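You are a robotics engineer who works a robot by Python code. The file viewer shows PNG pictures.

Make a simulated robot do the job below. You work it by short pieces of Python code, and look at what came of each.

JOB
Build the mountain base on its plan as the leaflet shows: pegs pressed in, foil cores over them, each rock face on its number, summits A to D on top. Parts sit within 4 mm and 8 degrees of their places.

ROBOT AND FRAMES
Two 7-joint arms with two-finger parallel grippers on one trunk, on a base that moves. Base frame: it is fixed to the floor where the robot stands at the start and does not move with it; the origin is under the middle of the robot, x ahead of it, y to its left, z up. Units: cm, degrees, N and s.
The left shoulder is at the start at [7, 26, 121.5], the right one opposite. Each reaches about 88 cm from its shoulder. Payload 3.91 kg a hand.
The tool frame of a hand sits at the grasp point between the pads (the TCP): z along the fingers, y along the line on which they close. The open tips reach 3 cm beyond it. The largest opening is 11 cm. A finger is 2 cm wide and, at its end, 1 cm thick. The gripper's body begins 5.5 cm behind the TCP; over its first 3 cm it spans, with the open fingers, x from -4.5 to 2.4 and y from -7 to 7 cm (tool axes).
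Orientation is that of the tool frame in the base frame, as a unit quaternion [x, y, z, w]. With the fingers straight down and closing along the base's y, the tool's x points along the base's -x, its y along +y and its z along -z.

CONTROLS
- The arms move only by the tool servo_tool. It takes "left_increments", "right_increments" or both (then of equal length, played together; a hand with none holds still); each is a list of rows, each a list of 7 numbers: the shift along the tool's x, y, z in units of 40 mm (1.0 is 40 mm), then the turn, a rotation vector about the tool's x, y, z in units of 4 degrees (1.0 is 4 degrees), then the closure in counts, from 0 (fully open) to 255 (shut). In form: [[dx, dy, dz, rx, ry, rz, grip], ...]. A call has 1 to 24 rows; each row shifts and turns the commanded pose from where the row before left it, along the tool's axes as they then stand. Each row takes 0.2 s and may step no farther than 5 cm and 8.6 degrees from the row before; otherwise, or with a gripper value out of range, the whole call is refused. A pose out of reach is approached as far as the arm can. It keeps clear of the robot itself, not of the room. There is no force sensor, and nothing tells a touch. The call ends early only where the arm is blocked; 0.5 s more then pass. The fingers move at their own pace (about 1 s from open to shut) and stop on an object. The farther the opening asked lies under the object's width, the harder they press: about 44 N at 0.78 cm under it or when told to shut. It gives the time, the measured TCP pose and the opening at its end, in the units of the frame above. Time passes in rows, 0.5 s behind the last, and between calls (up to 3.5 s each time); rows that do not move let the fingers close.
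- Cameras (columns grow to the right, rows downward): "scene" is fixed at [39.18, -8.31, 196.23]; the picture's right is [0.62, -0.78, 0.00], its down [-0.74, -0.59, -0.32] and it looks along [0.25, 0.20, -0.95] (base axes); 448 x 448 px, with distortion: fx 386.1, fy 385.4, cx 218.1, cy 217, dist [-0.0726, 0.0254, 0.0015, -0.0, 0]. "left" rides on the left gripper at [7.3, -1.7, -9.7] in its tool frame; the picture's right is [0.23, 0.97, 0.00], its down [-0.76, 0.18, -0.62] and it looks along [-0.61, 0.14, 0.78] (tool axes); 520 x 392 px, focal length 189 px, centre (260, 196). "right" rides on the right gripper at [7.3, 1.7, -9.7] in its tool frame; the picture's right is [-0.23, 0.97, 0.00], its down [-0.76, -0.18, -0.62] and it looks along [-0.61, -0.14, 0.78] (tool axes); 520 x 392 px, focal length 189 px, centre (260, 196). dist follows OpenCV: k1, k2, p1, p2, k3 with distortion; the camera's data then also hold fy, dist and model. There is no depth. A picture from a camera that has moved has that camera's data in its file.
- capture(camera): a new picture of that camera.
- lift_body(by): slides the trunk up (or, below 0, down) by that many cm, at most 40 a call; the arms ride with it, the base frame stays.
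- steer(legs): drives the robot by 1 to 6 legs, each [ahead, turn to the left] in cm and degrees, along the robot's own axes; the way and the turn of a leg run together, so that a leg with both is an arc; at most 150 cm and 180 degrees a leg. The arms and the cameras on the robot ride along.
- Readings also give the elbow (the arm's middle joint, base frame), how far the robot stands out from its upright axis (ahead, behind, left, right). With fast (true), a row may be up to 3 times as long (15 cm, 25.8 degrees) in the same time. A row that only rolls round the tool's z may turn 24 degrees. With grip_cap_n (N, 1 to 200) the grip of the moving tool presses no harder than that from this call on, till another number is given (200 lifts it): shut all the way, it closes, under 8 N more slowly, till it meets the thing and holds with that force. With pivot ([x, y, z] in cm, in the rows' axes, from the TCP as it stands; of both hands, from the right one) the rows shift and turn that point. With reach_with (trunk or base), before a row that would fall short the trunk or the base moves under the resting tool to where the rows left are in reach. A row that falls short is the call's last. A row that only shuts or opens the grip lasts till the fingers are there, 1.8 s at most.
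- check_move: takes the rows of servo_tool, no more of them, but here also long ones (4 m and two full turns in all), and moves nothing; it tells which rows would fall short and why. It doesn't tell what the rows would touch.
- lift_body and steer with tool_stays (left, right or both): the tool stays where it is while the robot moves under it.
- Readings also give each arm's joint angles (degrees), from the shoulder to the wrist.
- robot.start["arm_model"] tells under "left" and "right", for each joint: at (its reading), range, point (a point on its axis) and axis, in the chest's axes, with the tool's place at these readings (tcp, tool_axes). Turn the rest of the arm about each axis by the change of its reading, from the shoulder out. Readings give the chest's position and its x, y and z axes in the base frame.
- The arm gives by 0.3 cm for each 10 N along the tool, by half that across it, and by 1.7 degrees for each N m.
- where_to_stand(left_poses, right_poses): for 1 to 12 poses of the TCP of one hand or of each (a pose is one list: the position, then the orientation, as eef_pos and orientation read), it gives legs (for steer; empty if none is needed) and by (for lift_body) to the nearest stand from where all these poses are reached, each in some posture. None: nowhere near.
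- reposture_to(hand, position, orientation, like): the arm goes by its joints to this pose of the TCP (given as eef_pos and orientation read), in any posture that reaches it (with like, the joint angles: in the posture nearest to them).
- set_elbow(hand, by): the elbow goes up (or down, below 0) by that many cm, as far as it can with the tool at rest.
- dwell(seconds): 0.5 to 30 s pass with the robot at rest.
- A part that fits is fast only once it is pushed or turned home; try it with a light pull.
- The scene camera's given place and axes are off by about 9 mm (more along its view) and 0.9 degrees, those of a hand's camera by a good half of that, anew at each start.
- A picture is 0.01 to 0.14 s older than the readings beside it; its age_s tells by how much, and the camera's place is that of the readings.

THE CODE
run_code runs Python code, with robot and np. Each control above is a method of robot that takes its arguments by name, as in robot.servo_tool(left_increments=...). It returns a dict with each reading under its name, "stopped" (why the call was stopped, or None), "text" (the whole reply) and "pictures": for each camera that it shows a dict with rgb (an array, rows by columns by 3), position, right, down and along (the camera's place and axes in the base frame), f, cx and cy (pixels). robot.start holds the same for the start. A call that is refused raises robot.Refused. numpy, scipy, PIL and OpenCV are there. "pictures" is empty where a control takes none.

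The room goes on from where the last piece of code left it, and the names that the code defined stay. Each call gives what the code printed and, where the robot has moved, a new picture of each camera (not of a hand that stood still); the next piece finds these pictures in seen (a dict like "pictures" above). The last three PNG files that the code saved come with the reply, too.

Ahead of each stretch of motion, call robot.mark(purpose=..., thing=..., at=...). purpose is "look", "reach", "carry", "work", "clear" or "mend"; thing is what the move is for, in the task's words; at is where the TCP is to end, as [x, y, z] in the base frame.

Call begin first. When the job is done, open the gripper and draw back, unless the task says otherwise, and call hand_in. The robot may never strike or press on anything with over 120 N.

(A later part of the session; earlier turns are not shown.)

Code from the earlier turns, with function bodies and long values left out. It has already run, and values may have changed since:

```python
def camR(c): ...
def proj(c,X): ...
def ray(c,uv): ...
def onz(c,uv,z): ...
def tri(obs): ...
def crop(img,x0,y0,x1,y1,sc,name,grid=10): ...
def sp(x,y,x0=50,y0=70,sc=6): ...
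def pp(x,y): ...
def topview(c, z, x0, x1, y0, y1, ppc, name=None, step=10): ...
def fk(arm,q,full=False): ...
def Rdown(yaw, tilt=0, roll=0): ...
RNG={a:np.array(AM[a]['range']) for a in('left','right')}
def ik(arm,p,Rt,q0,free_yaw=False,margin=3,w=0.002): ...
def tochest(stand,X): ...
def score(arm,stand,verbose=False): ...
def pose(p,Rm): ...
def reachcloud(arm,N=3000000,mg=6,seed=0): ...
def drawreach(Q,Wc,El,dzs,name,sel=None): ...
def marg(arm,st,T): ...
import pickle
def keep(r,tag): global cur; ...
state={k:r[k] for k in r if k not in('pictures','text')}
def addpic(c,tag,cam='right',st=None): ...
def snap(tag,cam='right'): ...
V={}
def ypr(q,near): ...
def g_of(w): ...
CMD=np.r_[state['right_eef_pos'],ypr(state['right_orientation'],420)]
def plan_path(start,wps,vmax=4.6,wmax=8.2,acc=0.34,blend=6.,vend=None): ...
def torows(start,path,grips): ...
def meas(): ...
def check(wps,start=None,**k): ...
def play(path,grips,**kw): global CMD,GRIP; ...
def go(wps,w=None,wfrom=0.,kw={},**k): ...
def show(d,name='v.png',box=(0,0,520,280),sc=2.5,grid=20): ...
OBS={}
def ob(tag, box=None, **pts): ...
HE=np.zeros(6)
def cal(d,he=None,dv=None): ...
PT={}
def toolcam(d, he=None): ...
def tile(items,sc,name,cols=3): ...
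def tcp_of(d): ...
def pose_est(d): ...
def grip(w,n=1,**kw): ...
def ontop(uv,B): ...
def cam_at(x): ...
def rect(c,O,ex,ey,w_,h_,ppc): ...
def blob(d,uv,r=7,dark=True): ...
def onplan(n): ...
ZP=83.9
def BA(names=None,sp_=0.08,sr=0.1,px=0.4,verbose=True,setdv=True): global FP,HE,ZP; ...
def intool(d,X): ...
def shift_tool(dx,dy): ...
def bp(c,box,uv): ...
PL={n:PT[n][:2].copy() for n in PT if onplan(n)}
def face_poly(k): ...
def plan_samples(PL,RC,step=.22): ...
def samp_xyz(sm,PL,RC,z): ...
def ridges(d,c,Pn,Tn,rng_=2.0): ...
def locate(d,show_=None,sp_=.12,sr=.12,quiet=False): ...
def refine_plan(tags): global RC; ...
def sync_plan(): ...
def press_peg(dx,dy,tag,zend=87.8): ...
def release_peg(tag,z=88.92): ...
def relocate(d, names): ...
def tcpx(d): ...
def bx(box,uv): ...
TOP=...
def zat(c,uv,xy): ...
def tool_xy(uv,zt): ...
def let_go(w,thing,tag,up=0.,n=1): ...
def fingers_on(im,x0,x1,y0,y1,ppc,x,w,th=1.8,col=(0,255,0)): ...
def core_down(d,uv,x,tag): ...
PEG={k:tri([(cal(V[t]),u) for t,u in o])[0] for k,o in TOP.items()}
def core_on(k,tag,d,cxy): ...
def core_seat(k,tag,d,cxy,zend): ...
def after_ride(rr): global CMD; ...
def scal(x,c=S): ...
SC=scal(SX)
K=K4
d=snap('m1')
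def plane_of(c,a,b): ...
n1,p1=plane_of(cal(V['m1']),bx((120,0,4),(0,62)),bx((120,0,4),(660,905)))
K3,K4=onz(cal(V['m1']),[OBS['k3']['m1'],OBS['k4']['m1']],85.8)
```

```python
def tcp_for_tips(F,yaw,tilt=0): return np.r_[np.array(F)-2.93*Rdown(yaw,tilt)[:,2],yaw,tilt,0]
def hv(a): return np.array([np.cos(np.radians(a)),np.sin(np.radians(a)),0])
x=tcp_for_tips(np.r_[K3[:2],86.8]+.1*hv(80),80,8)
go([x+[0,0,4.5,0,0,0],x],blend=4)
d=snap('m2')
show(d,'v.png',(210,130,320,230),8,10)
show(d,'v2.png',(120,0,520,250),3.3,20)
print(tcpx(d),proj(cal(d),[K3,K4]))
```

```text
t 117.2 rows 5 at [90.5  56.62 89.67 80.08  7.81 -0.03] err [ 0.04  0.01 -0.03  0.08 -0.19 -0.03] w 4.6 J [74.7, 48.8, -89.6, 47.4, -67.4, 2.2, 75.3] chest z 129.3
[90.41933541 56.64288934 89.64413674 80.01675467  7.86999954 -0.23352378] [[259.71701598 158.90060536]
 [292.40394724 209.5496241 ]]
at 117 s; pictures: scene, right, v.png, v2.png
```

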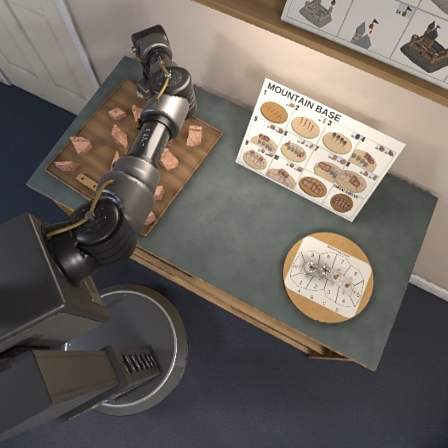

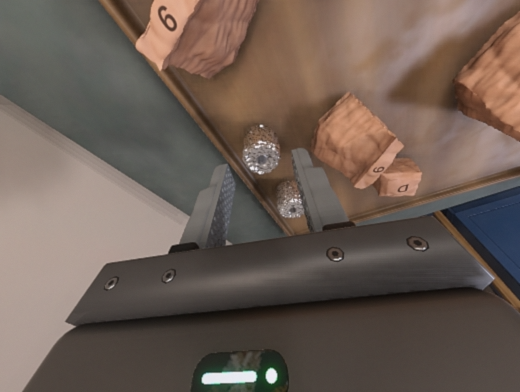

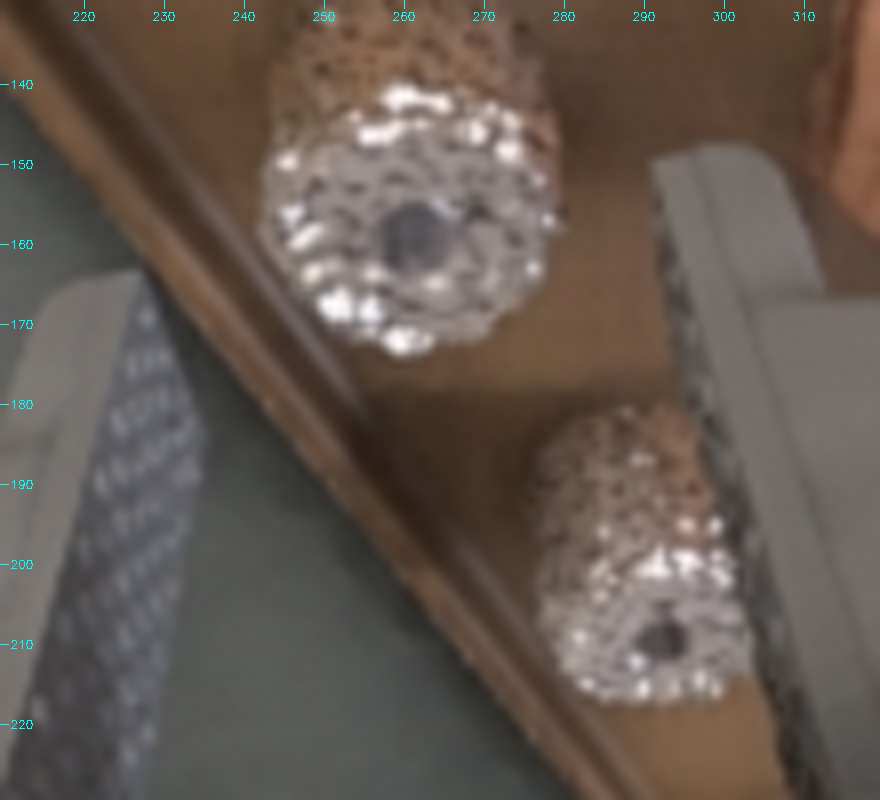

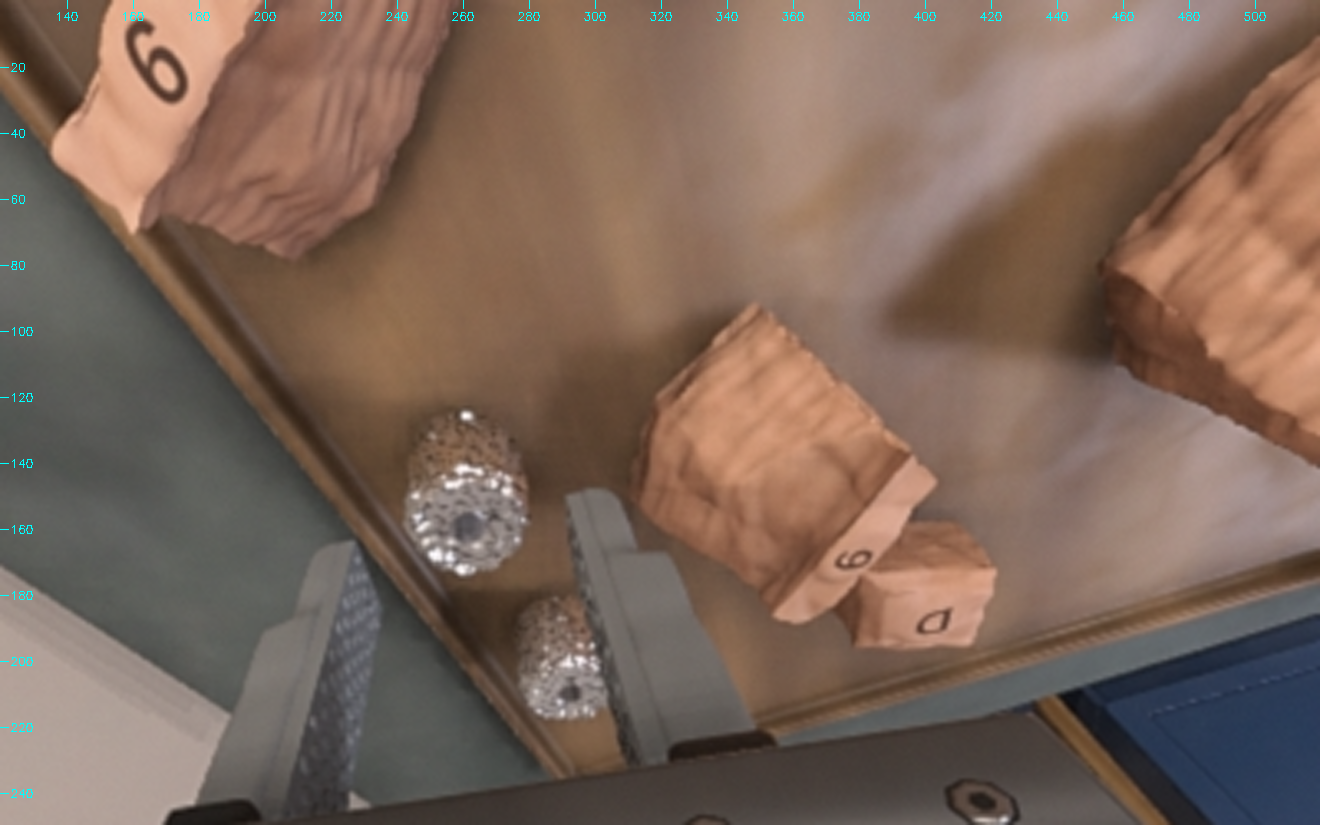

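```python
ob('m2',(210,130,8),k3=(415,237),k4=(661,639));ob('m2',(120,0,3.3),L96=(157,62),L69=(853,560),D=(933,622))
PT['k3']=K3;PT['k4']=K4
def core_down2(d,uv,tag):
    K=onz(cal(d),uv,85.8)[0];x=tcpx(d);t=tcp_for_tips(np.r_[K[:2],84.02]+.1*hv(x[3]),x[3],x[4]);print('move',(t-x)[:3].round(2))
    go([CMD+np.r_[(t-x)[:3],0,0,0]],vmax=2.)
    snap(tag+'a')
    assert abs(meas()[2]-CMD[2])<.45
    grip(0,grip_cap_n=15)
    snap(tag+'b')
    tile([(V[t]['rgb'],220,140,90,90) for t in(tag+'a',tag+'b')],7,'v.png',2)
    print(tcpx(V[tag+'a']).round(2),tcpx(V[tag+'b']).round(2))
core_down2(V['m2'],OBS['k3']['m2'],'m3')
```

```text
move [-0.07  0.05 -2.72]
t 118.3 rows 4 at [90.48 56.63 86.81 80.08  7.81 -0.03] err [ 0.09 -0.03 -0.17  0.08 -0.19 -0.03] w 4.6 J [71.7, 46.5, -90.0, 43.0, -64.3, 3.4, 73.5] chest z 129.3
t 120.0 rows 1 at [90.49 56.63 86.82 80.08  7.81 -0.03] err [ 0.1  -0.03 -0.16  0.08 -0.19 -0.03] w 3.09 J [71.8, 46.4, -90.0, 42.8, -64.3, 3.5, 73.4] chest z 129.3
[90.24 56.66 86.75 80.06  7.82 -0.16] [90.25 56.66 86.75 80.06  7.78 -0.15]
at 120 s; pictures: scene, right, v.png
```

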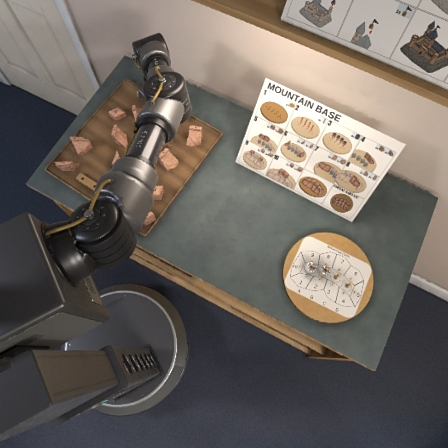

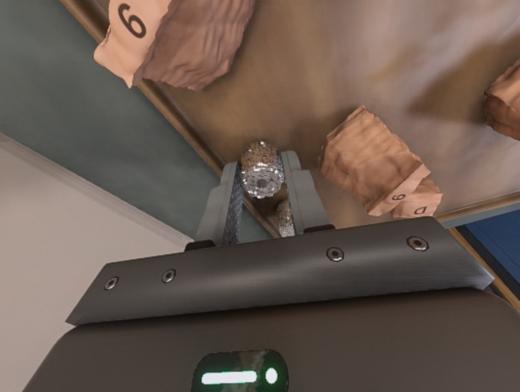

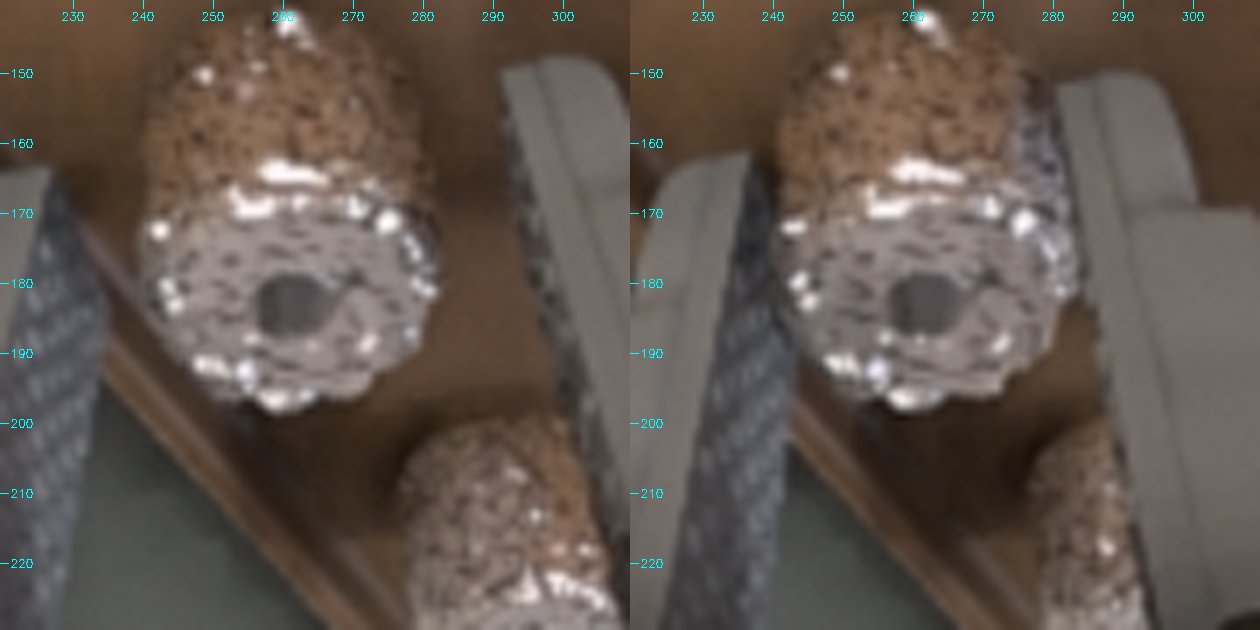

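```python
def core_inhand(uv,ztcp,tilt):
    c=cam_at([0,0,ztcp,0,tilt,0]);top=onz(c,uv,85.8)[0];Rt=Rdown(0,tilt)
    return (top-[0,0,ztcp])@Rt,(top-[0,0,ztcp+3])@Rt
CT,CB=core_inhand((261.9,183.2),86.8,7.8);print(CT,CB)
def core_carry(k,yaw,tilt,tag):
    H=PEG[k];t=H+[0,0,.65]-Rdown(yaw,tilt)@CB
    robot.mark(purpose='carry',thing='foil core',at=[float(t[0]),float(t[1]),88.0])
    wp=[[CMD[0]-1,CMD[1]-1,98,CMD[3],tilt],[78,16,99,(yaw+CMD[3])/2,tilt],[t[0],t[1]+1,98,yaw,tilt],[*t,yaw,tilt]]
    wp[0][:2]=CMD[:2]
    c=check(wp,blend=[4,14,4]);print(c);assert 'every' in c
    go(wp,blend=[4,14,4])
    d=snap(tag);locate(d)
    p_,Rt=tcp_of(d);print('peg top - bore bottom',(H-p_-Rt@CB).round(2))
core_carry('C',98,8,'n1')
tile([(V[t]['rgb'],220,120,90,100) for t in('m3b','n1')],7,'v.png',2)
```

```text
[-0.12279786  0.0080634   1.02615978] [0.28434886 0.0080634  3.9984033 ]
every row is in reach
t 125.1 rows 23 at [ 77.42 -23.79  92.9   97.89   8.05  -0.01] err [ 0.07 -0.02 -0.14 -0.11  0.05 -0.01] w 3.09 J [82.4, 133.1, -130.4, 58.3, -52.5, 34.9, -9.0] chest z 129.14
n1 n 427 rms 0.06 dv [-0.05  0.01 -0.07  0.03  0.04  0.05] tcp [ 77.11 -23.63  92.98  97.73   8.09  -0.23] -cmd [-0.24  0.15 -0.06 -0.27  0.09 -0.23]
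peg top - bore bottom [ 0.26 -0.15 -0.59]
at 125 s; pictures: scene, right, v.png
```

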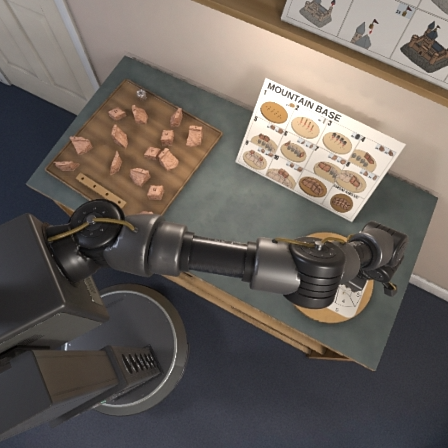

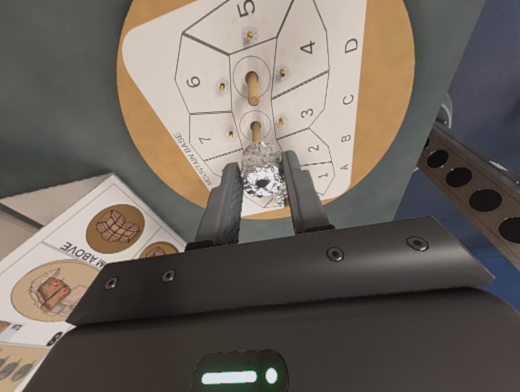

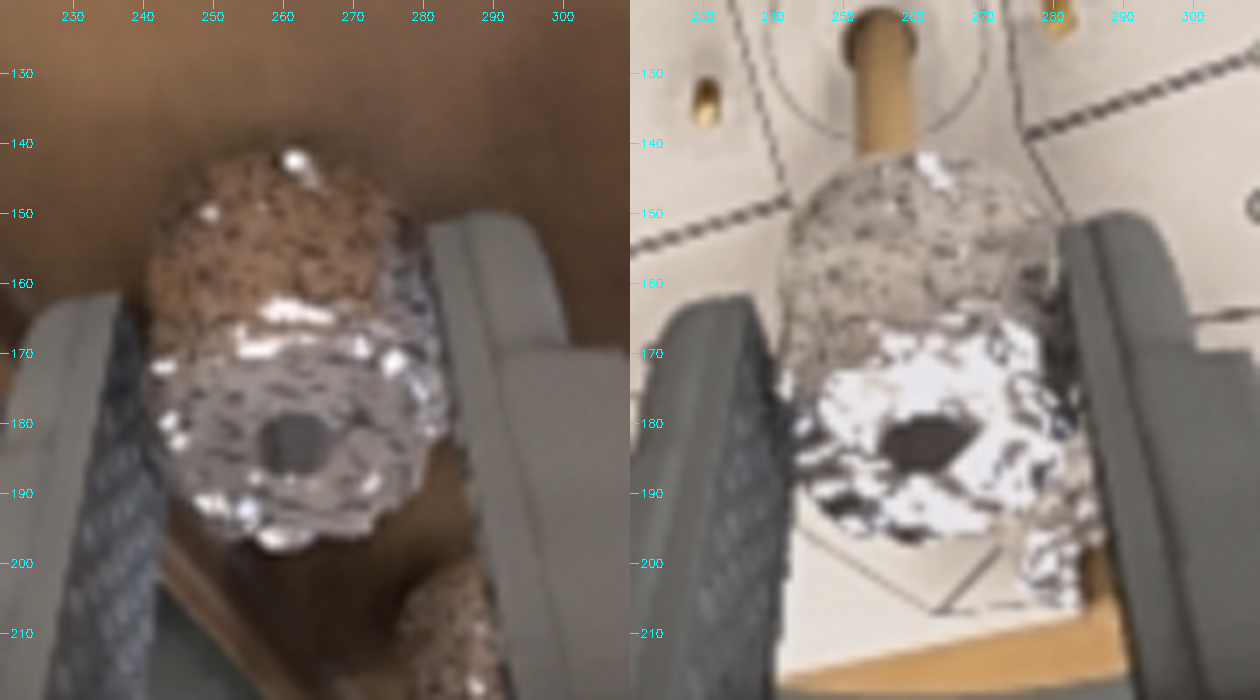

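```python
def core_place(k,d,tag):
    p_,Rt=tcp_of(d);e=PEG[k]-p_-Rt@CB;x=CMD+np.r_[e[:2],0,0,0,0]
    play(np.array([x+[0,0,dz,0,0,0] for dz in(-.1,e[2]+.1,e[2]-.35,e[2]-.85)]),[255]*4)
    d2=snap(tag+'a');xx=locate(d2);p_,Rt=tcp_of(d2);b=p_+Rt@CB;print('bore bottom - peg top',(b-PEG[k]).round(2))
    assert b[2]-PEG[k][2]<-.55
    e=np.r_[(PEG[k][:2]+PL['H'+k])/2,ZP]-b;x=CMD+np.r_[.8*e[:2],0,0,0,0]
    play(np.array([x+[0,0,dz,0,0,0] for dz in(-.6,-1.6,-2.6,e[2]+.3,e[2]-.1)]),[255]*5)
    d3=snap(tag+'b');xx=locate(d3);p_,Rt=tcp_of(d3);print('bore bottom - hole',(p_+Rt@CB-np.r_[PL['H'+k],ZP]).round(2))
    tile([(q['rgb'],220,120,90,100) for q in(d2,d3)],7,'v2.png',2)
core_place('C',V['n1'],'n2')
show(V['n1'],'v.png',(180,0,330,150),7,10)
```

```text
t 126.3 rows 4 at [ 77.63 -23.93  91.6   97.89   8.05  -0.01] err [ 0.02 -0.01  0.   -0.11  0.05 -0.01] w 3.09 J [85.0, 131.8, -133.3, 55.5, -51.6, 35.4, -9.5] chest z 129.14
n2a n 406 rms 0.06 dv [-0.04  0.08  0.   -0.    0.05 -0.05] tcp [ 77.41 -23.77  91.6   97.74   8.    -0.21] -cmd [-0.2   0.15  0.01 -0.26 -0.   -0.21]
bore bottom - peg top [ 0.04  0.   -0.79]
t 127.7 rows 5 at [ 77.49 -24.07  88.15  97.89   7.96   0.06] err [-0.12 -0.15  0.28 -0.11 -0.04  0.06] w 3.09 J [91.9, 130.0, -140.5, 50.1, -49.5, 35.8, -10.5] chest z 129.16
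n2b n 320 rms 0.05 dv [-0.06  0.18 -0.06 -0.02  0.07  0.06] tcp [ 77.39 -23.77  88.13  97.76   7.9   -0.08] -cmd [-0.21  0.15  0.26 -0.24 -0.1  -0.08]
bore bottom - hole [-0.04 -0.01  0.15]
at 128 s; pictures: scene, right, v2.png, v.png
```

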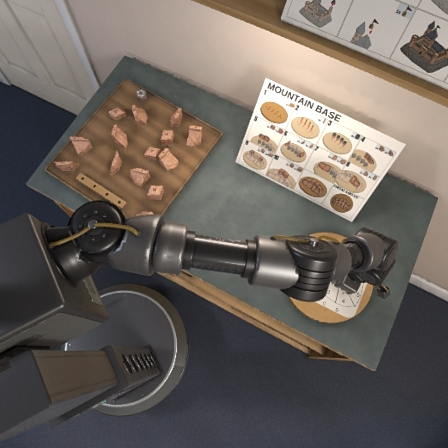

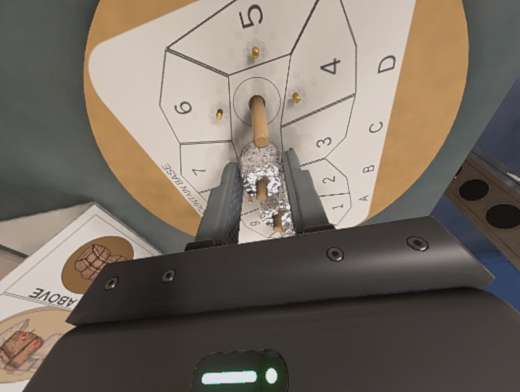

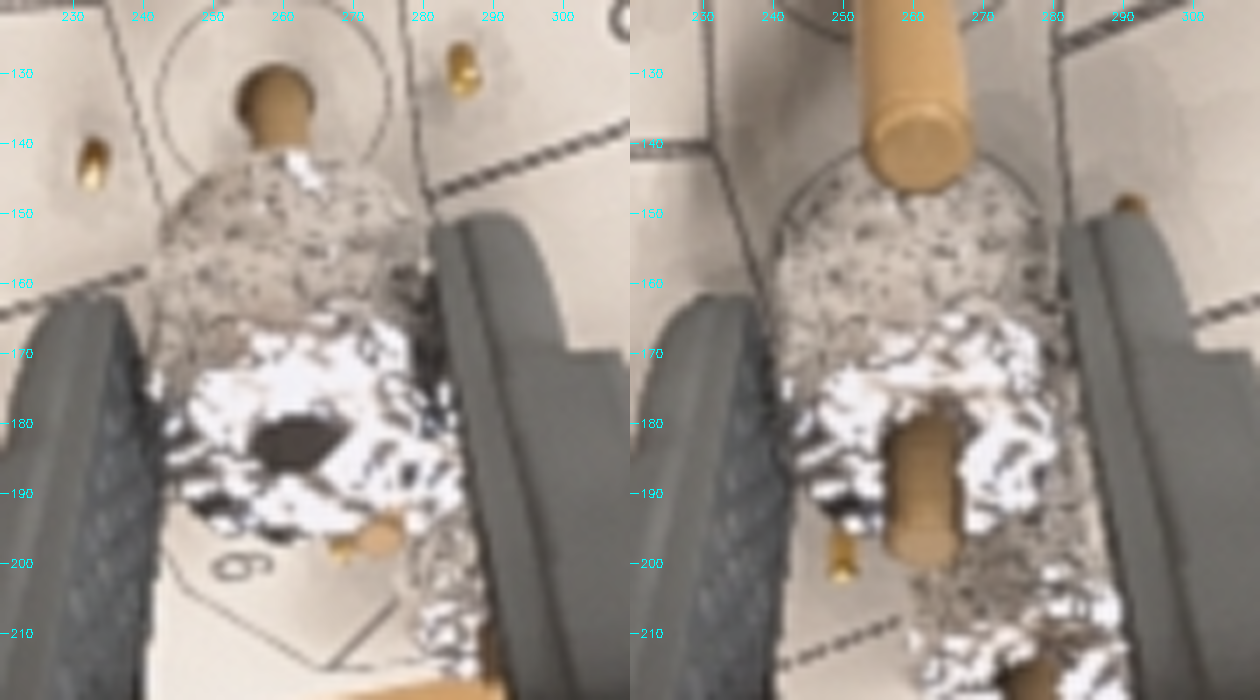

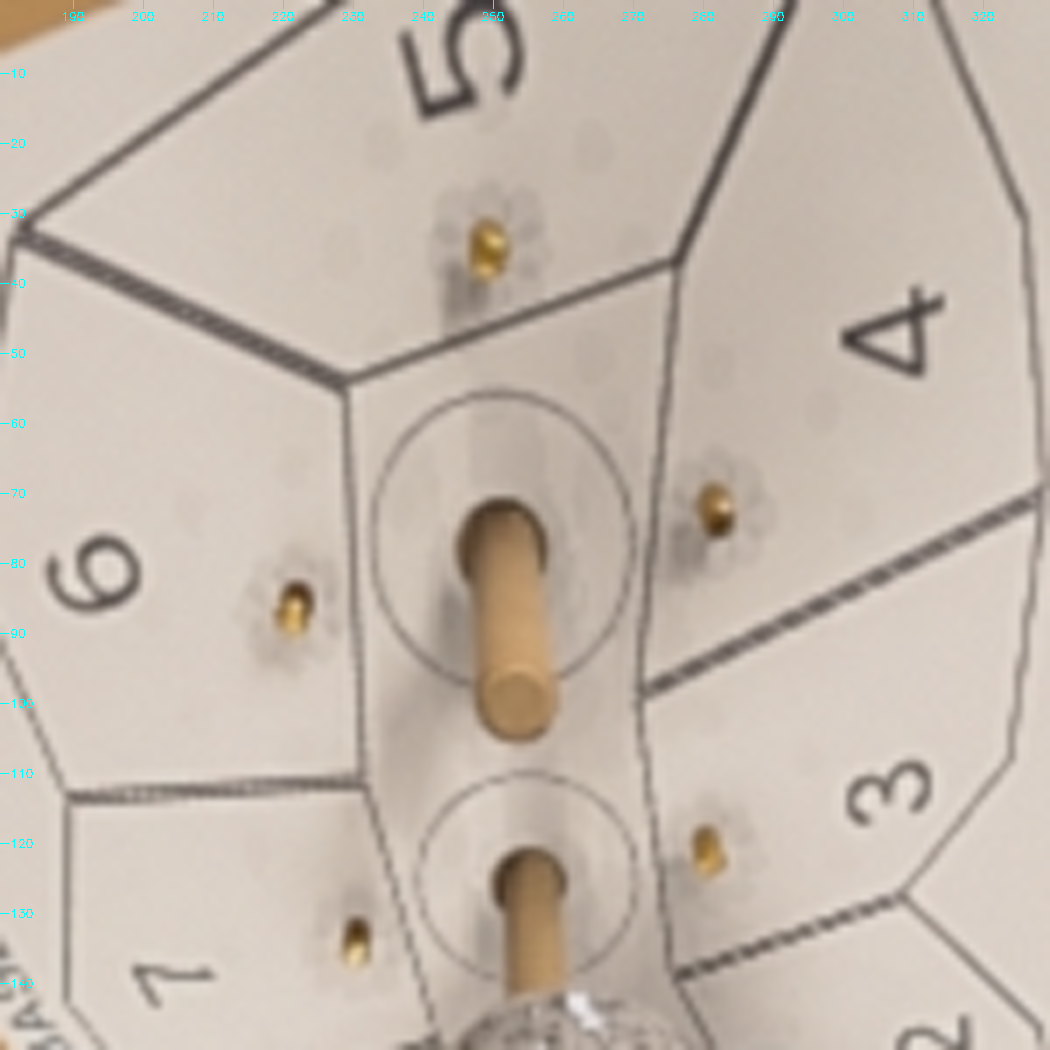

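```python
TOP['D']+=[('n1',bx((180,0,7),(517,703))),('n2b',bx((220,120,7),(288,148)))]
X,e=tri([(cal(V[t]),u) for t,u in TOP['D']]);print('peg D',X,X[2]-ZP,e);PEG['D']=X
let_go(4.6,'foil core','n3')
x=tcp_for_tips(np.r_[K4[:2],86.8]+.1*hv(75),75,9)
robot.mark(purpose='reach',thing='foil core',at=[float(x[0]),float(x[1]),86.9])
wp=[[CMD[0],CMD[1],97.5,CMD[3],8],[78,16,99,88,8],[x[0]-.5,x[1]-2,97,75,9],x]
c=check(wp+[x-[0,0,2.9,0,0,0]],blend=[4,14,4,1]);print(c);assert 'every' in c
go(wp,blend=[4,14,4])
d=snap('o1')
show(d,'v.png',(210,130,320,230),8,10)
show(d,'v2.png',(120,0,520,250),3.3,20)
print(tcpx(d),proj(cal(d),[K4]))
```

```text
peg D [ 77.12801957 -27.47672378  88.42932743] 4.4471516878746655 [array([ 0.2, -0.6]), array([ 0.1, -0.4]), array([0.1, 0.4]), array([0.2, 0.6])]
t 128.4 rows 1 at [ 77.53 -23.95  87.77  97.89   7.96   0.06] err [-0.08 -0.03 -0.1  -0.11 -0.04  0.06] w 4.55 J [92.3, 130.1, -140.7, 50.2, -49.4, 35.5, -10.4] chest z 129.1
n3 n 310 rms 0.06 dv [-0.12  0.12  0.03  0.08  0.    0.05] tcp [ 77.44 -23.79  87.76  97.76   7.96  -0.1 ] -cmd [-0.17  0.13 -0.11 -0.24 -0.04 -0.1 ]
every row is in reach
t 135.0 rows 25 at [89.81 63.82 89.58 74.98  8.88 -0.27] err [ 0.02 -0.   -0.11 -0.02 -0.12 -0.27] w 4.55 J [79.2, 31.4, -106.4, 21.9, -63.4, 18.7, 78.8] chest z 128.78
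[89.74247461 63.93478764 89.70864927 74.89842294  8.90790104 -0.30228615] [[259.00207246 157.55007257]]
at 135 s; pictures: scene, right, v.png, v2.png
```

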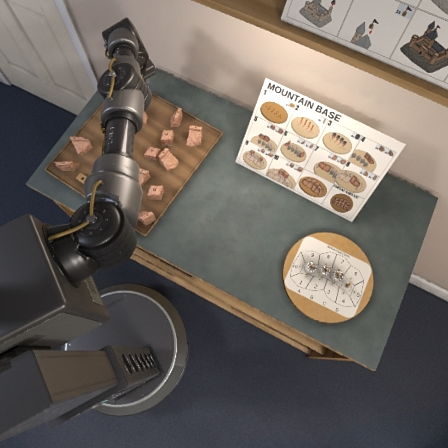

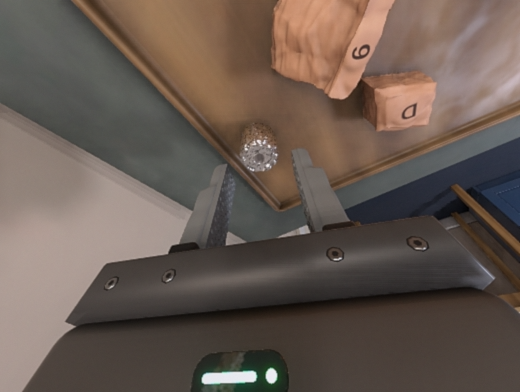

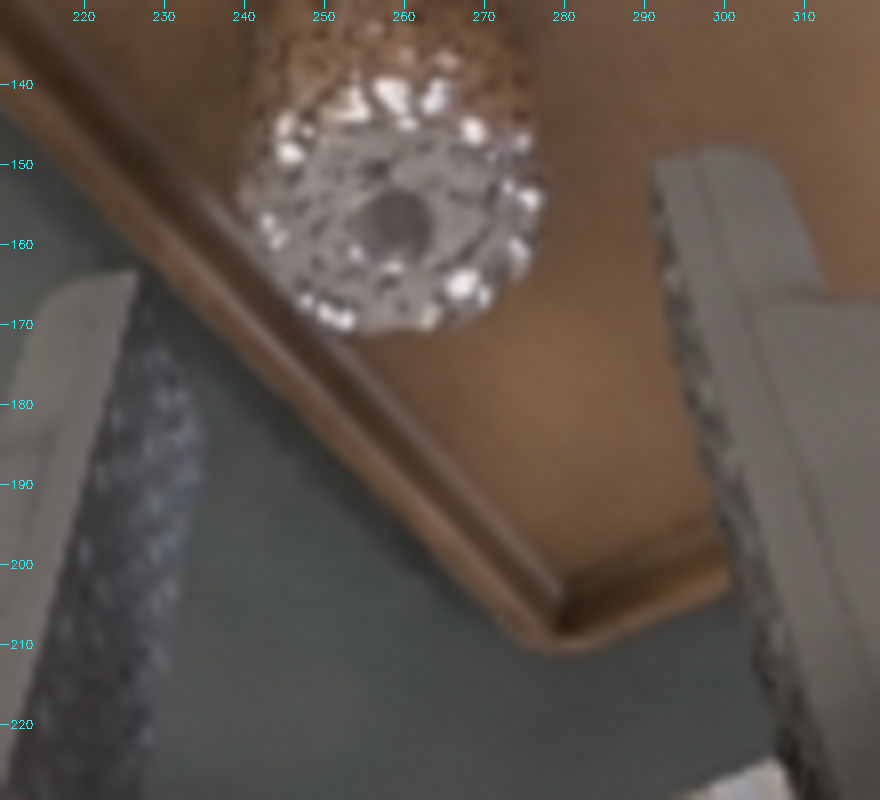

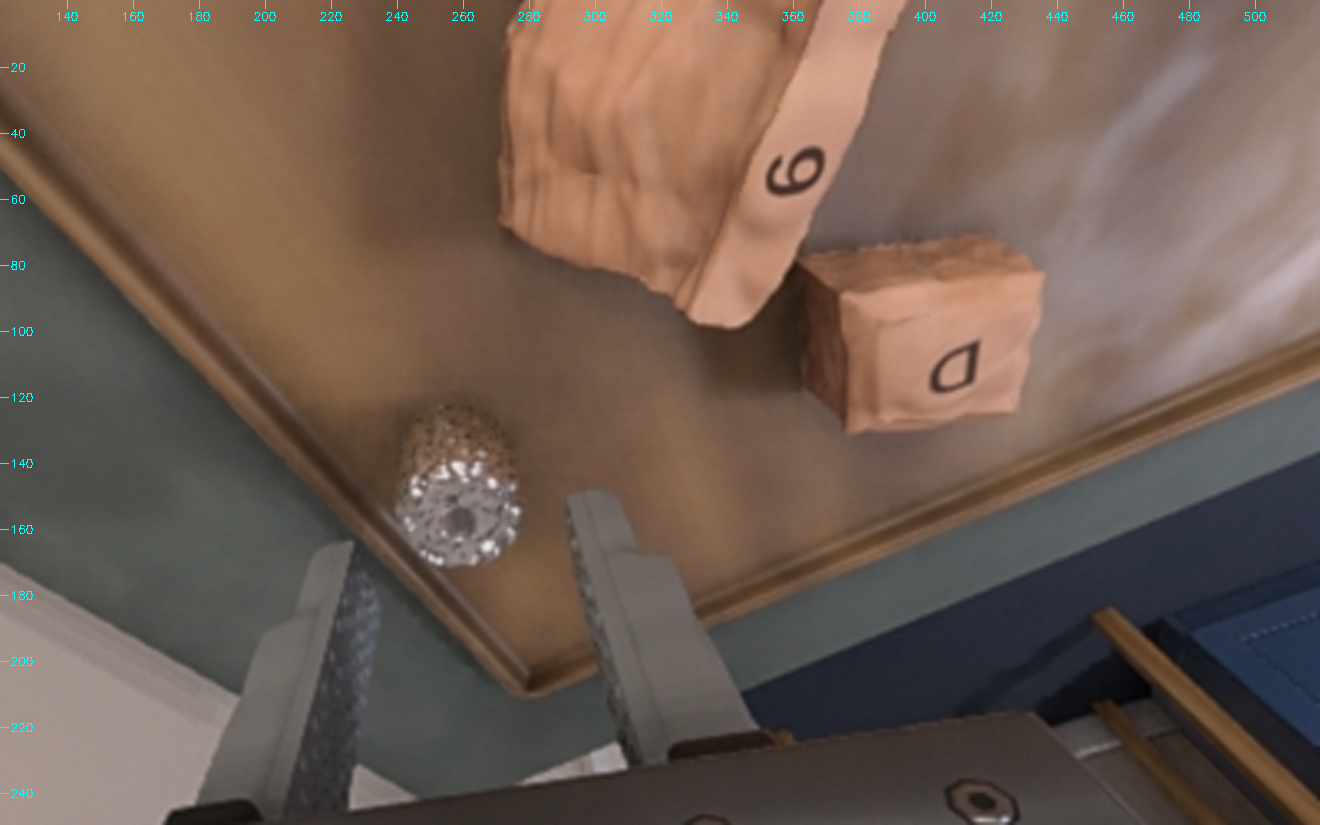

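```python
ob('o1',(210,130,8),k4=(396,225));ob('o1',(120,0,3.3),L69=(796,171),D=(954,367))
core_down2(V['o1'],OBS['k4']['o1'],'o2')
```

```text
move [ 0.05 -0.1  -2.79]
t 136.1 rows 4 at [89.76 63.62 86.86 74.98  8.88 -0.27] err [-0.08 -0.1  -0.04 -0.02 -0.12 -0.27] w 4.55 J [76.3, 28.0, -115.2, 16.5, -57.4, 27.4, 82.7] chest z 128.77
t 137.7 rows 1 at [89.9  63.63 86.99 74.83  8.97 -0.21] err [ 0.06 -0.09  0.09 -0.17 -0.03 -0.21] w 3.17 J [76.2, 27.9, -116.0, 16.4, -56.9, 28.0, 83.1] chest z 128.77
[89.66 63.78 86.96 74.98  9.   -0.26] [89.86 63.75 86.93 74.88  9.13 -0.22]
at 138 s; pictures: scene, right, v.png
```

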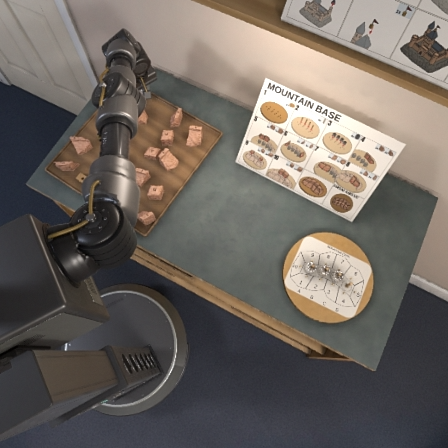

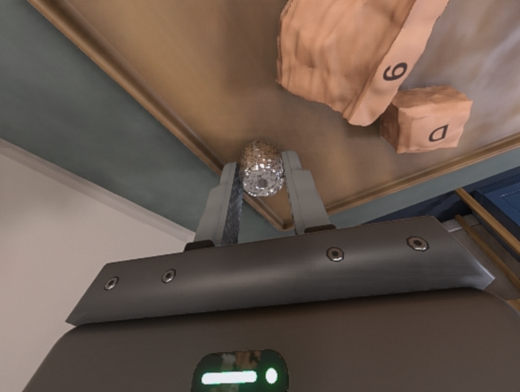

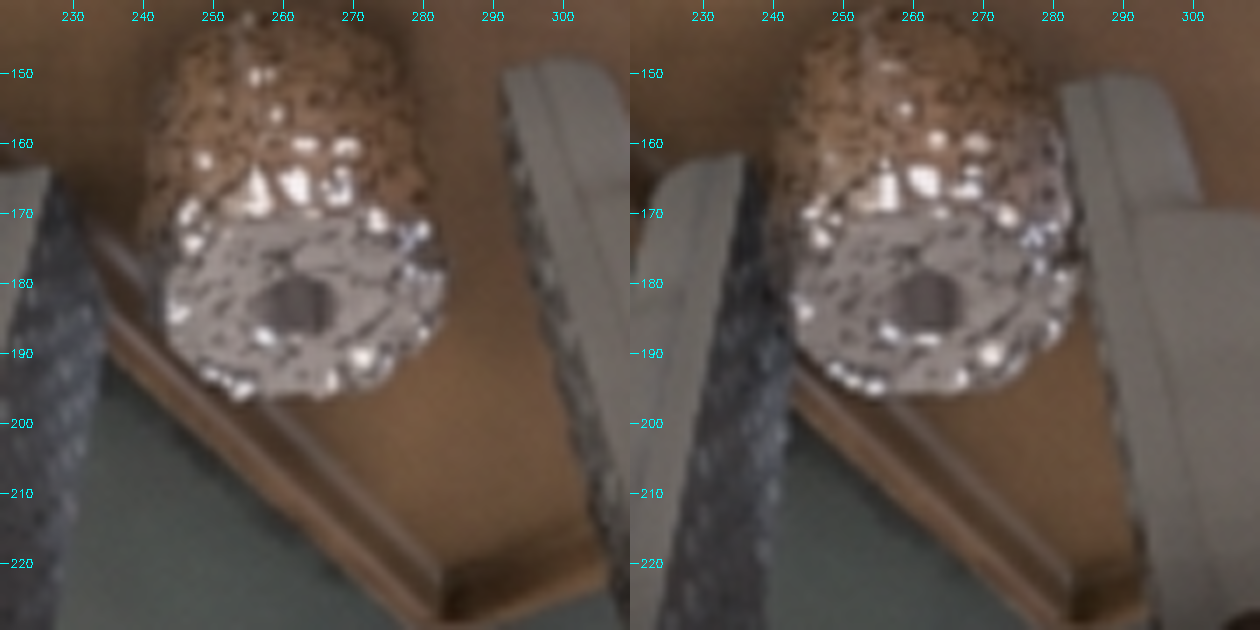

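```python
CT,CB=core_inhand((261.9,182.7),86.9,9.0);print(CT,CB)
core_carry('D',85,9,'p1')
tile([(V[t]['rgb'],220,120,90,100) for t in('o2b','p1')],7,'v.png',2)
```

```text
[-0.15980362  0.00085299  1.13902204] [0.30949978 0.00085299 4.10208707]
every row is in reach
t 144.1 rows 26 at [ 77.22 -27.86  93.05  84.87   8.84  -0.15] err [ 0.12 -0.05 -0.13 -0.13 -0.16 -0.15] w 3.17 J [87.7, 130.0, -138.4, 42.0, -53.4, 44.8, -5.0] chest z 129.25
p1 n 377 rms 0.05 dv [-0.02  0.01 -0.03  0.02 -0.01  0.02] tcp [ 77.   -27.62  93.06  84.88   8.8   -0.2 ] -cmd [-0.1   0.19 -0.12 -0.12 -0.2  -0.2 ]
peg top - bore bottom [ 0.11 -0.18 -0.53]
at 144 s; pictures: scene, right, v.png
```

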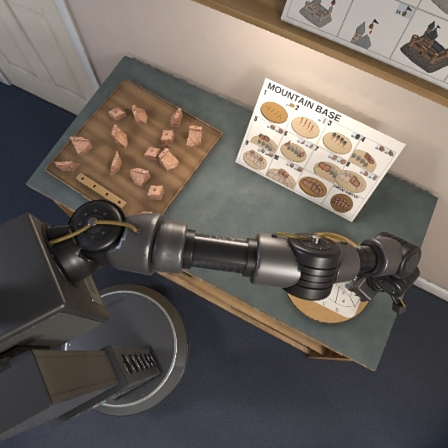

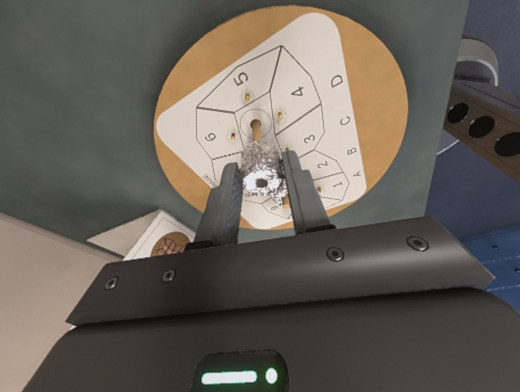

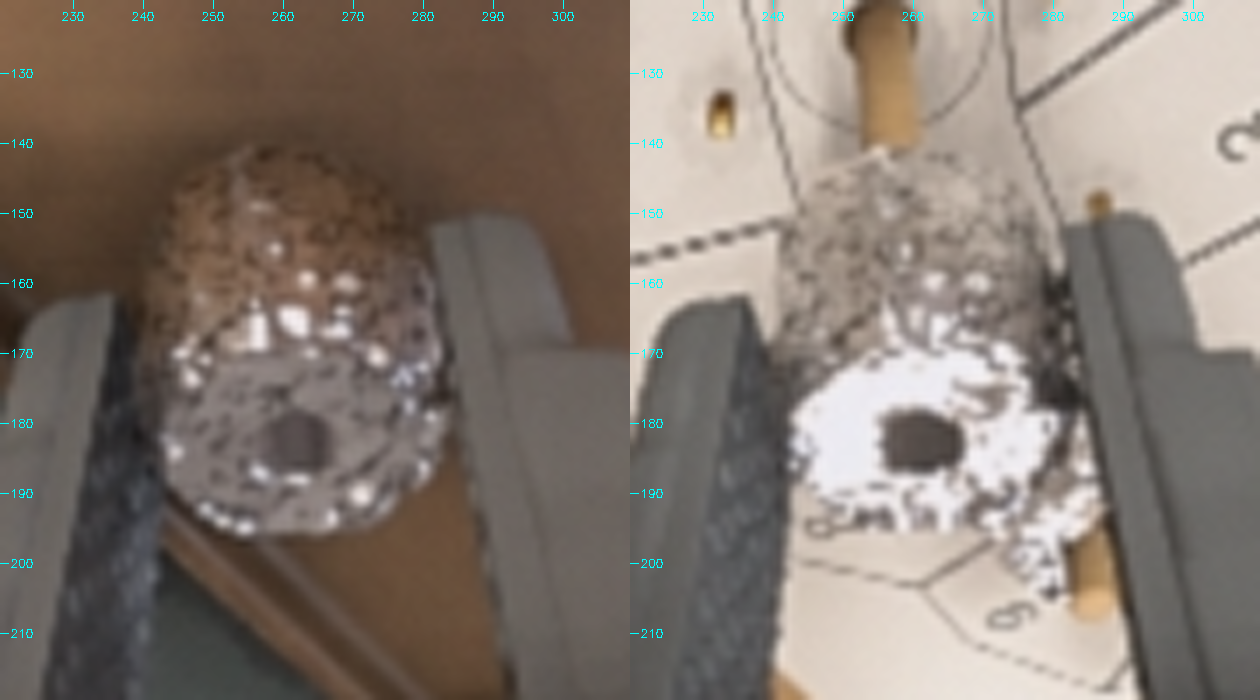

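```python
c=check([CMD+[.1,-.2,-5.3,0,0,0]],vmax=1.);print(c);assert 'every' in c
core_place('D',V['p1'],'p2')
```

```text
right hand would fall short: row 5, 6, 7 (row 5: joint 3 at its end (1 is at the shoulder); short by 0.6 cm and 0.0 degrees; another posture of the arm reaches the last pose; with reach_with the robot looks for a place from which the rows are in reach)
Traceback (most recent call last):
  File "code71", line 2, in <module>
    c=check([CMD+[.1,-.2,-5.3,0,0,0]],vmax=1.);print(c);assert 'every' in c
                                                               ^^^^^^^^^^^^
AssertionError
at 144 s; pictures: scene
```

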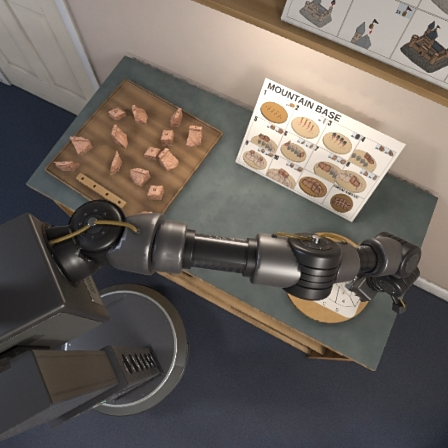

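```python
def chest_T():
    A=np.array(state['chest axes']).T;return np.array(state['chest position']),A
def selfmotion(x,q0,dz=0,steps=14):
    c,A=chest_T();p=A.T@(np.array(x[:3])-c-[0,0,dz]);Rt=A.T@Rdown(*x[3:])
    q,e=ik('right',p,Rt,np.array(q0,float),margin=-30,w=.001);out=[q]
    for sg in(1,-1):
        qq=q.copy();prev=None
        for i in range(steps):
            t,Rm,ps,ax=fk('right',qq,True);J=np.r_[np.cross(ax,t-ps).T,ax.T*30];n=np.linalg.svd(J)[2][-1]
            if prev is None: n=n*sg*np.sign(n[2])
            elif n@prev<0: n=-n
            prev=n;qq,e=ik('right',p,Rt,qq+n*12,margin=-30,w=.001)
            if e>.05: break
            out.append(qq) if sg==1 else out.insert(0,qq)
    for qq in out:
        m=np.minimum(qq-RNG['right'][:,0],RNG['right'][:,1]-qq)
        print(qq.round(0),'elbow',(A@fk('right',qq,True)[2][3]+c+[0,0,dz]).round(1),'margin',m.min().round(0))
selfmotion(CMD+[0,0,-5.2,0,0,0],state['right_joint angles'],steps=9)
print(state['right_elbow'])
print();selfmotion(CMD,state['right_joint angles'],steps=7)
```

```text
[  88.  124. -177.   47.    7.   51.   42.] elbow [ 63.  -11.6 126.9] margin -30.0
[  88.  124. -177.   47.    7.   51.   42.] elbow [ 63.  -11.6 126.9] margin -30.0
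[  88.  124. -177.   47.    7.   51.   42.] elbow [ 63.  -11.6 126.9] margin -30.0
[  88.  125. -174.   48.    2.   51.   39.] elbow [ 62.8 -11.7 127. ] margin -27.0
[  88.  126. -169.   47.   -6.   51.   32.] elbow [ 62.5 -11.9 126.9] margin -22.0
[  89.  127. -165.   47.  -15.   50.   25.] elbow [ 62.3 -12.  126.6] margin -18.0
[  91.  127. -161.   45.  -23.   50.   18.] elbow [ 62.1 -12.1 126. ] margin -14.0
[  93.  128. -157.   42.  -32.   49.   11.] elbow [ 62.  -12.1 125.3] margin -10.0
[  95.  128. -154.   39.  -40.   48.    4.] elbow [ 62.1 -11.9 124.4] margin -7.0
[  98.  128. -152.   34.  -47.   48.   -3.] elbow [ 62.5 -11.5 123.3] margin -5.0
[ 102.  127. -152.   28.  -54.   48.  -10.] elbow [ 63.2 -10.8 122.1] margin -5.0
[ 106.  125. -154.   22.  -58.   49.  -15.] elbow [ 64.1  -9.8 120.7] margin -7.0
[ 111.  124. -160.   15.  -60.   53.  -18.] elbow [ 65.   -8.7 119.3] margin -13.0
[ 116.  123. -168.   10.  -61.   58.  -19.] elbow [ 65.6  -7.7 118. ] margin -21.0
[ 120.  122. -176.    5.  -60.   63.  -19.] elbow [ 65.9  -6.8 116.6] margin -29.0
[ 120.  122. -177.    5.  -60.   63.  -19.] elbow [ 65.9  -6.8 116.5] margin -30.0
[ 120.  122. -177.    5.  -60.   63.  -19.] elbow [ 65.9  -6.8 116.5] margin -30.0
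[ 120.  122. -177.    5.  -60.   63.  -19.] elbow [ 65.9  -6.8 116.5] margin -30.0
[ 120.  122. -177.    5.  -60.   63.  -19.] elbow [ 65.9  -6.8 116.5] margin -30.0
[61.33, -12.69, 127.84]

[  74.  125. -165.   55.    6.   51.   42.] elbow [ 62.9 -11.6 132.1] margin -18.0
[  75.  127. -160.   55.   -3.   51.   35.] elbow [ 62.4 -11.9 132.1] margin -13.0
[  76.  128. -156.   55.  -12.   51.   29.] elbow [ 62.  -12.2 131.8] margin -9.0
[  78.  129. -152.   54.  -20.   50.   22.] elbow [ 61.6 -12.5 131.4] margin -5.0
[  80.  129. -148.   52.  -29.   49.   15.] elbow [ 61.3 -12.7 130.7] margin -1.0
[  82.  130. -144.   49.  -38.   48.    9.] elbow [ 61.1 -12.8 129.9] margin 3.0
[  85.  130. -141.   46.  -46.   47.    2.] elbow [ 61.1 -12.8 129. ] margin 6.0
[  88.  130. -138.   42.  -53.   45.   -5.] elbow [ 61.3 -12.7 127.9] margin 9.0
[  91.  130. -136.   37.  -61.   43.  -12.] elbow [ 61.8 -12.3 126.7] margin 11.0
[  94.  128. -134.   31.  -67.   41.  -19.] elbow [ 62.6 -11.8 125.5] margin 13.0
[  98.  126. -135.   24.  -71.   41.  -25.] elbow [ 63.7 -10.9 124.3] margin 12.0
[ 101.  124. -140.   17.  -74.   44.  -29.] elbow [ 64.9  -9.8 123.2] margin 7.0
[ 104.  122. -148.   12.  -74.   50.  -30.] elbow [ 65.9  -8.8 122.1] margin -1.0
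[ 108.  121. -157.    8.  -74.   56.  -31.] elbow [ 66.5  -8.  120.9] margin -10.0
[ 112.  120. -166.    4.  -73.   61.  -30.] elbow [ 66.8  -7.3 119.7] margin -19.0
at 144 s; pictures: none, as the robot has not moved
```

```python
k='D';p_,Rt=tcp_of(V['p1']);e=PEG[k]-p_-Rt@CB;x=CMD+np.r_[e[:2],0,0,0,0]
play(np.array([x+[0,0,dz,0,0,0] for dz in(-.1,e[2]+.1,e[2]-.35,e[2]-.85)]),[255]*4)
d2=snap('p2a');xx=locate(d2);p_,Rt=tcp_of(d2);b=p_+Rt@CB;print('bore bottom - peg top',(b-PEG[k]).round(2))
assert b[2]-PEG[k][2]<-.55
dz=ZP+.3-b[2];print(dz)
rr=robot.lift_body(by=float(dz));state.update({k_:rr[k_] for k_ in rr if k_ not in('pictures','text')});CMD[2]+=dz;print(rr['stopped'],state['chest position'],state['right_joint angles'])
d3=snap('p2b');locate(d3);p_,Rt=tcp_of(d3);print('bore bottom - hole',(p_+Rt@CB-np.r_[PL['HD'],ZP]).round(2))
tile([(q['rgb'],220,120,90,100) for q in(d2,d3)],7,'v2.png',2)
```

```text
t 145.4 rows 4 at [ 77.47 -27.89  91.8   84.86   8.76  -0.23] err [ 0.26  0.1   0.   -0.14 -0.24 -0.23] w 3.17 J [90.6, 128.8, -142.3, 39.2, -51.9, 46.1, -4.8] chest z 129.25
p2a n 374 rms 0.06 dv [-0.09  0.13 -0.1   0.08 -0.    0.15] tcp [ 77.21 -27.74  91.77  84.86   8.79  -0.17] -cmd [-0.    0.26 -0.03 -0.14 -0.21 -0.17]
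bore bottom - peg top [ 0.1   0.06 -0.76]
-3.3836232621813878
None [15.97, 24.26, 125.87] [91.7, 128.5, -142.4, 37.6, -53.4, 45.9, -6.4]
p2b n 250 rms 0.05 dv [-0.11  0.19 -0.02  0.1   0.04  0.  ] tcp [ 77.2  -27.77  88.43  84.85   8.75  -0.18] -cmd [-0.02  0.22  0.02 -0.15 -0.25 -0.18]
bore bottom - hole [-0.03  0.1   0.35]
at 146 s; pictures: scene, right, left, v2.png
```

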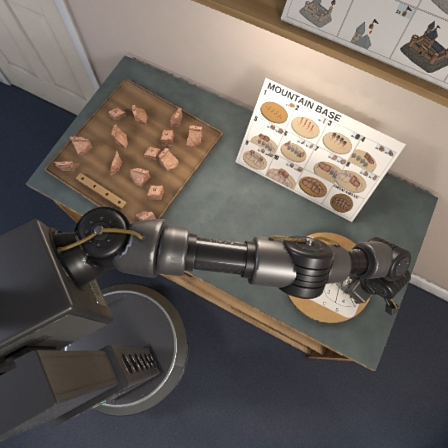

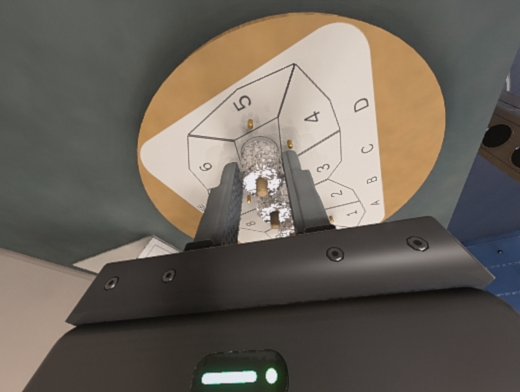

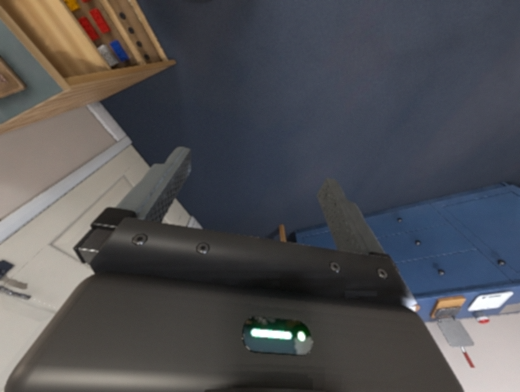

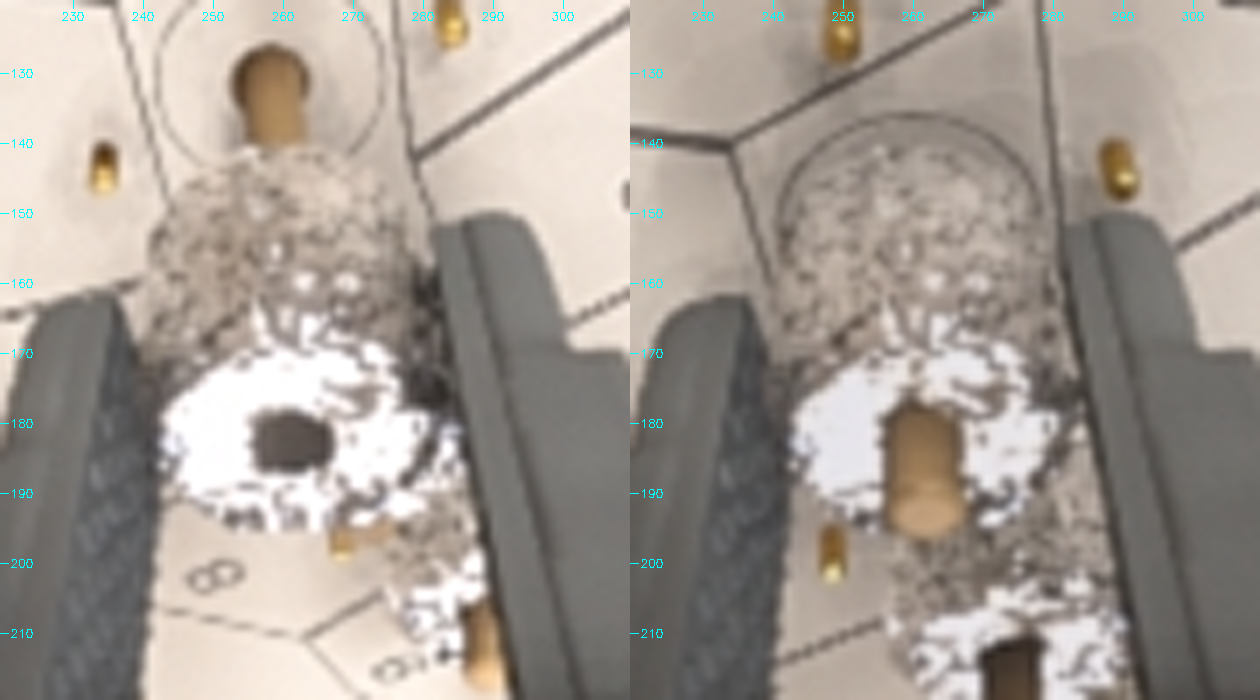

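```python
play(np.array([CMD+[0,-.05,-.25,0,0,0],CMD+[0,-.06,-.42,0,0,0]]),[255]*2)
d=snap('p2c');locate(d);p_,Rt=tcp_of(d);print('bore bottom - hole',(p_+Rt@CB-np.r_[PL['HD'],ZP]).round(2))
let_go(4.6,'foil core','p3')
show(V['p3'],'v.png',(210,110,320,240),7,10)
pickle.dump(dict(V=V,OBS=OBS,PT=PT,PL=PL,HE=HE,ZP=ZP),open('state.pkl','wb'))
```

```text
t 147.1 rows 2 at [ 77.35 -27.83  88.17  84.87   8.76  -0.07] err [ 0.14  0.22  0.18 -0.13 -0.24 -0.07] w 3.17 J [92.5, 128.3, -143.5, 36.9, -53.0, 46.3, -6.3] chest z 125.88
p2c n 236 rms 0.05 dv [-0.01  0.12 -0.01  0.08  0.03  0.04] tcp [ 77.19 -27.76  88.14  84.85   8.72  -0.15] -cmd [-0.02  0.29  0.15 -0.15 -0.28 -0.15]
bore bottom - hole [-0.03  0.1   0.06]
t 147.9 rows 1 at [ 77.29 -28.1   87.88  84.86   8.76  -0.23] err [ 0.08 -0.05 -0.11 -0.14 -0.24 -0.23] w 4.63 J [92.7, 128.3, -143.5, 36.9, -52.9, 46.2, -6.3] chest z 125.87
p3 n 252 rms 0.05 dv [ 0.    0.07 -0.09  0.16  0.01  0.05] tcp [ 77.2  -27.78  87.97  84.87   8.74  -0.2 ] -cmd [-0.01  0.27 -0.02 -0.13 -0.26 -0.2 ]
at 148 s; pictures: scene, right, v.png
```

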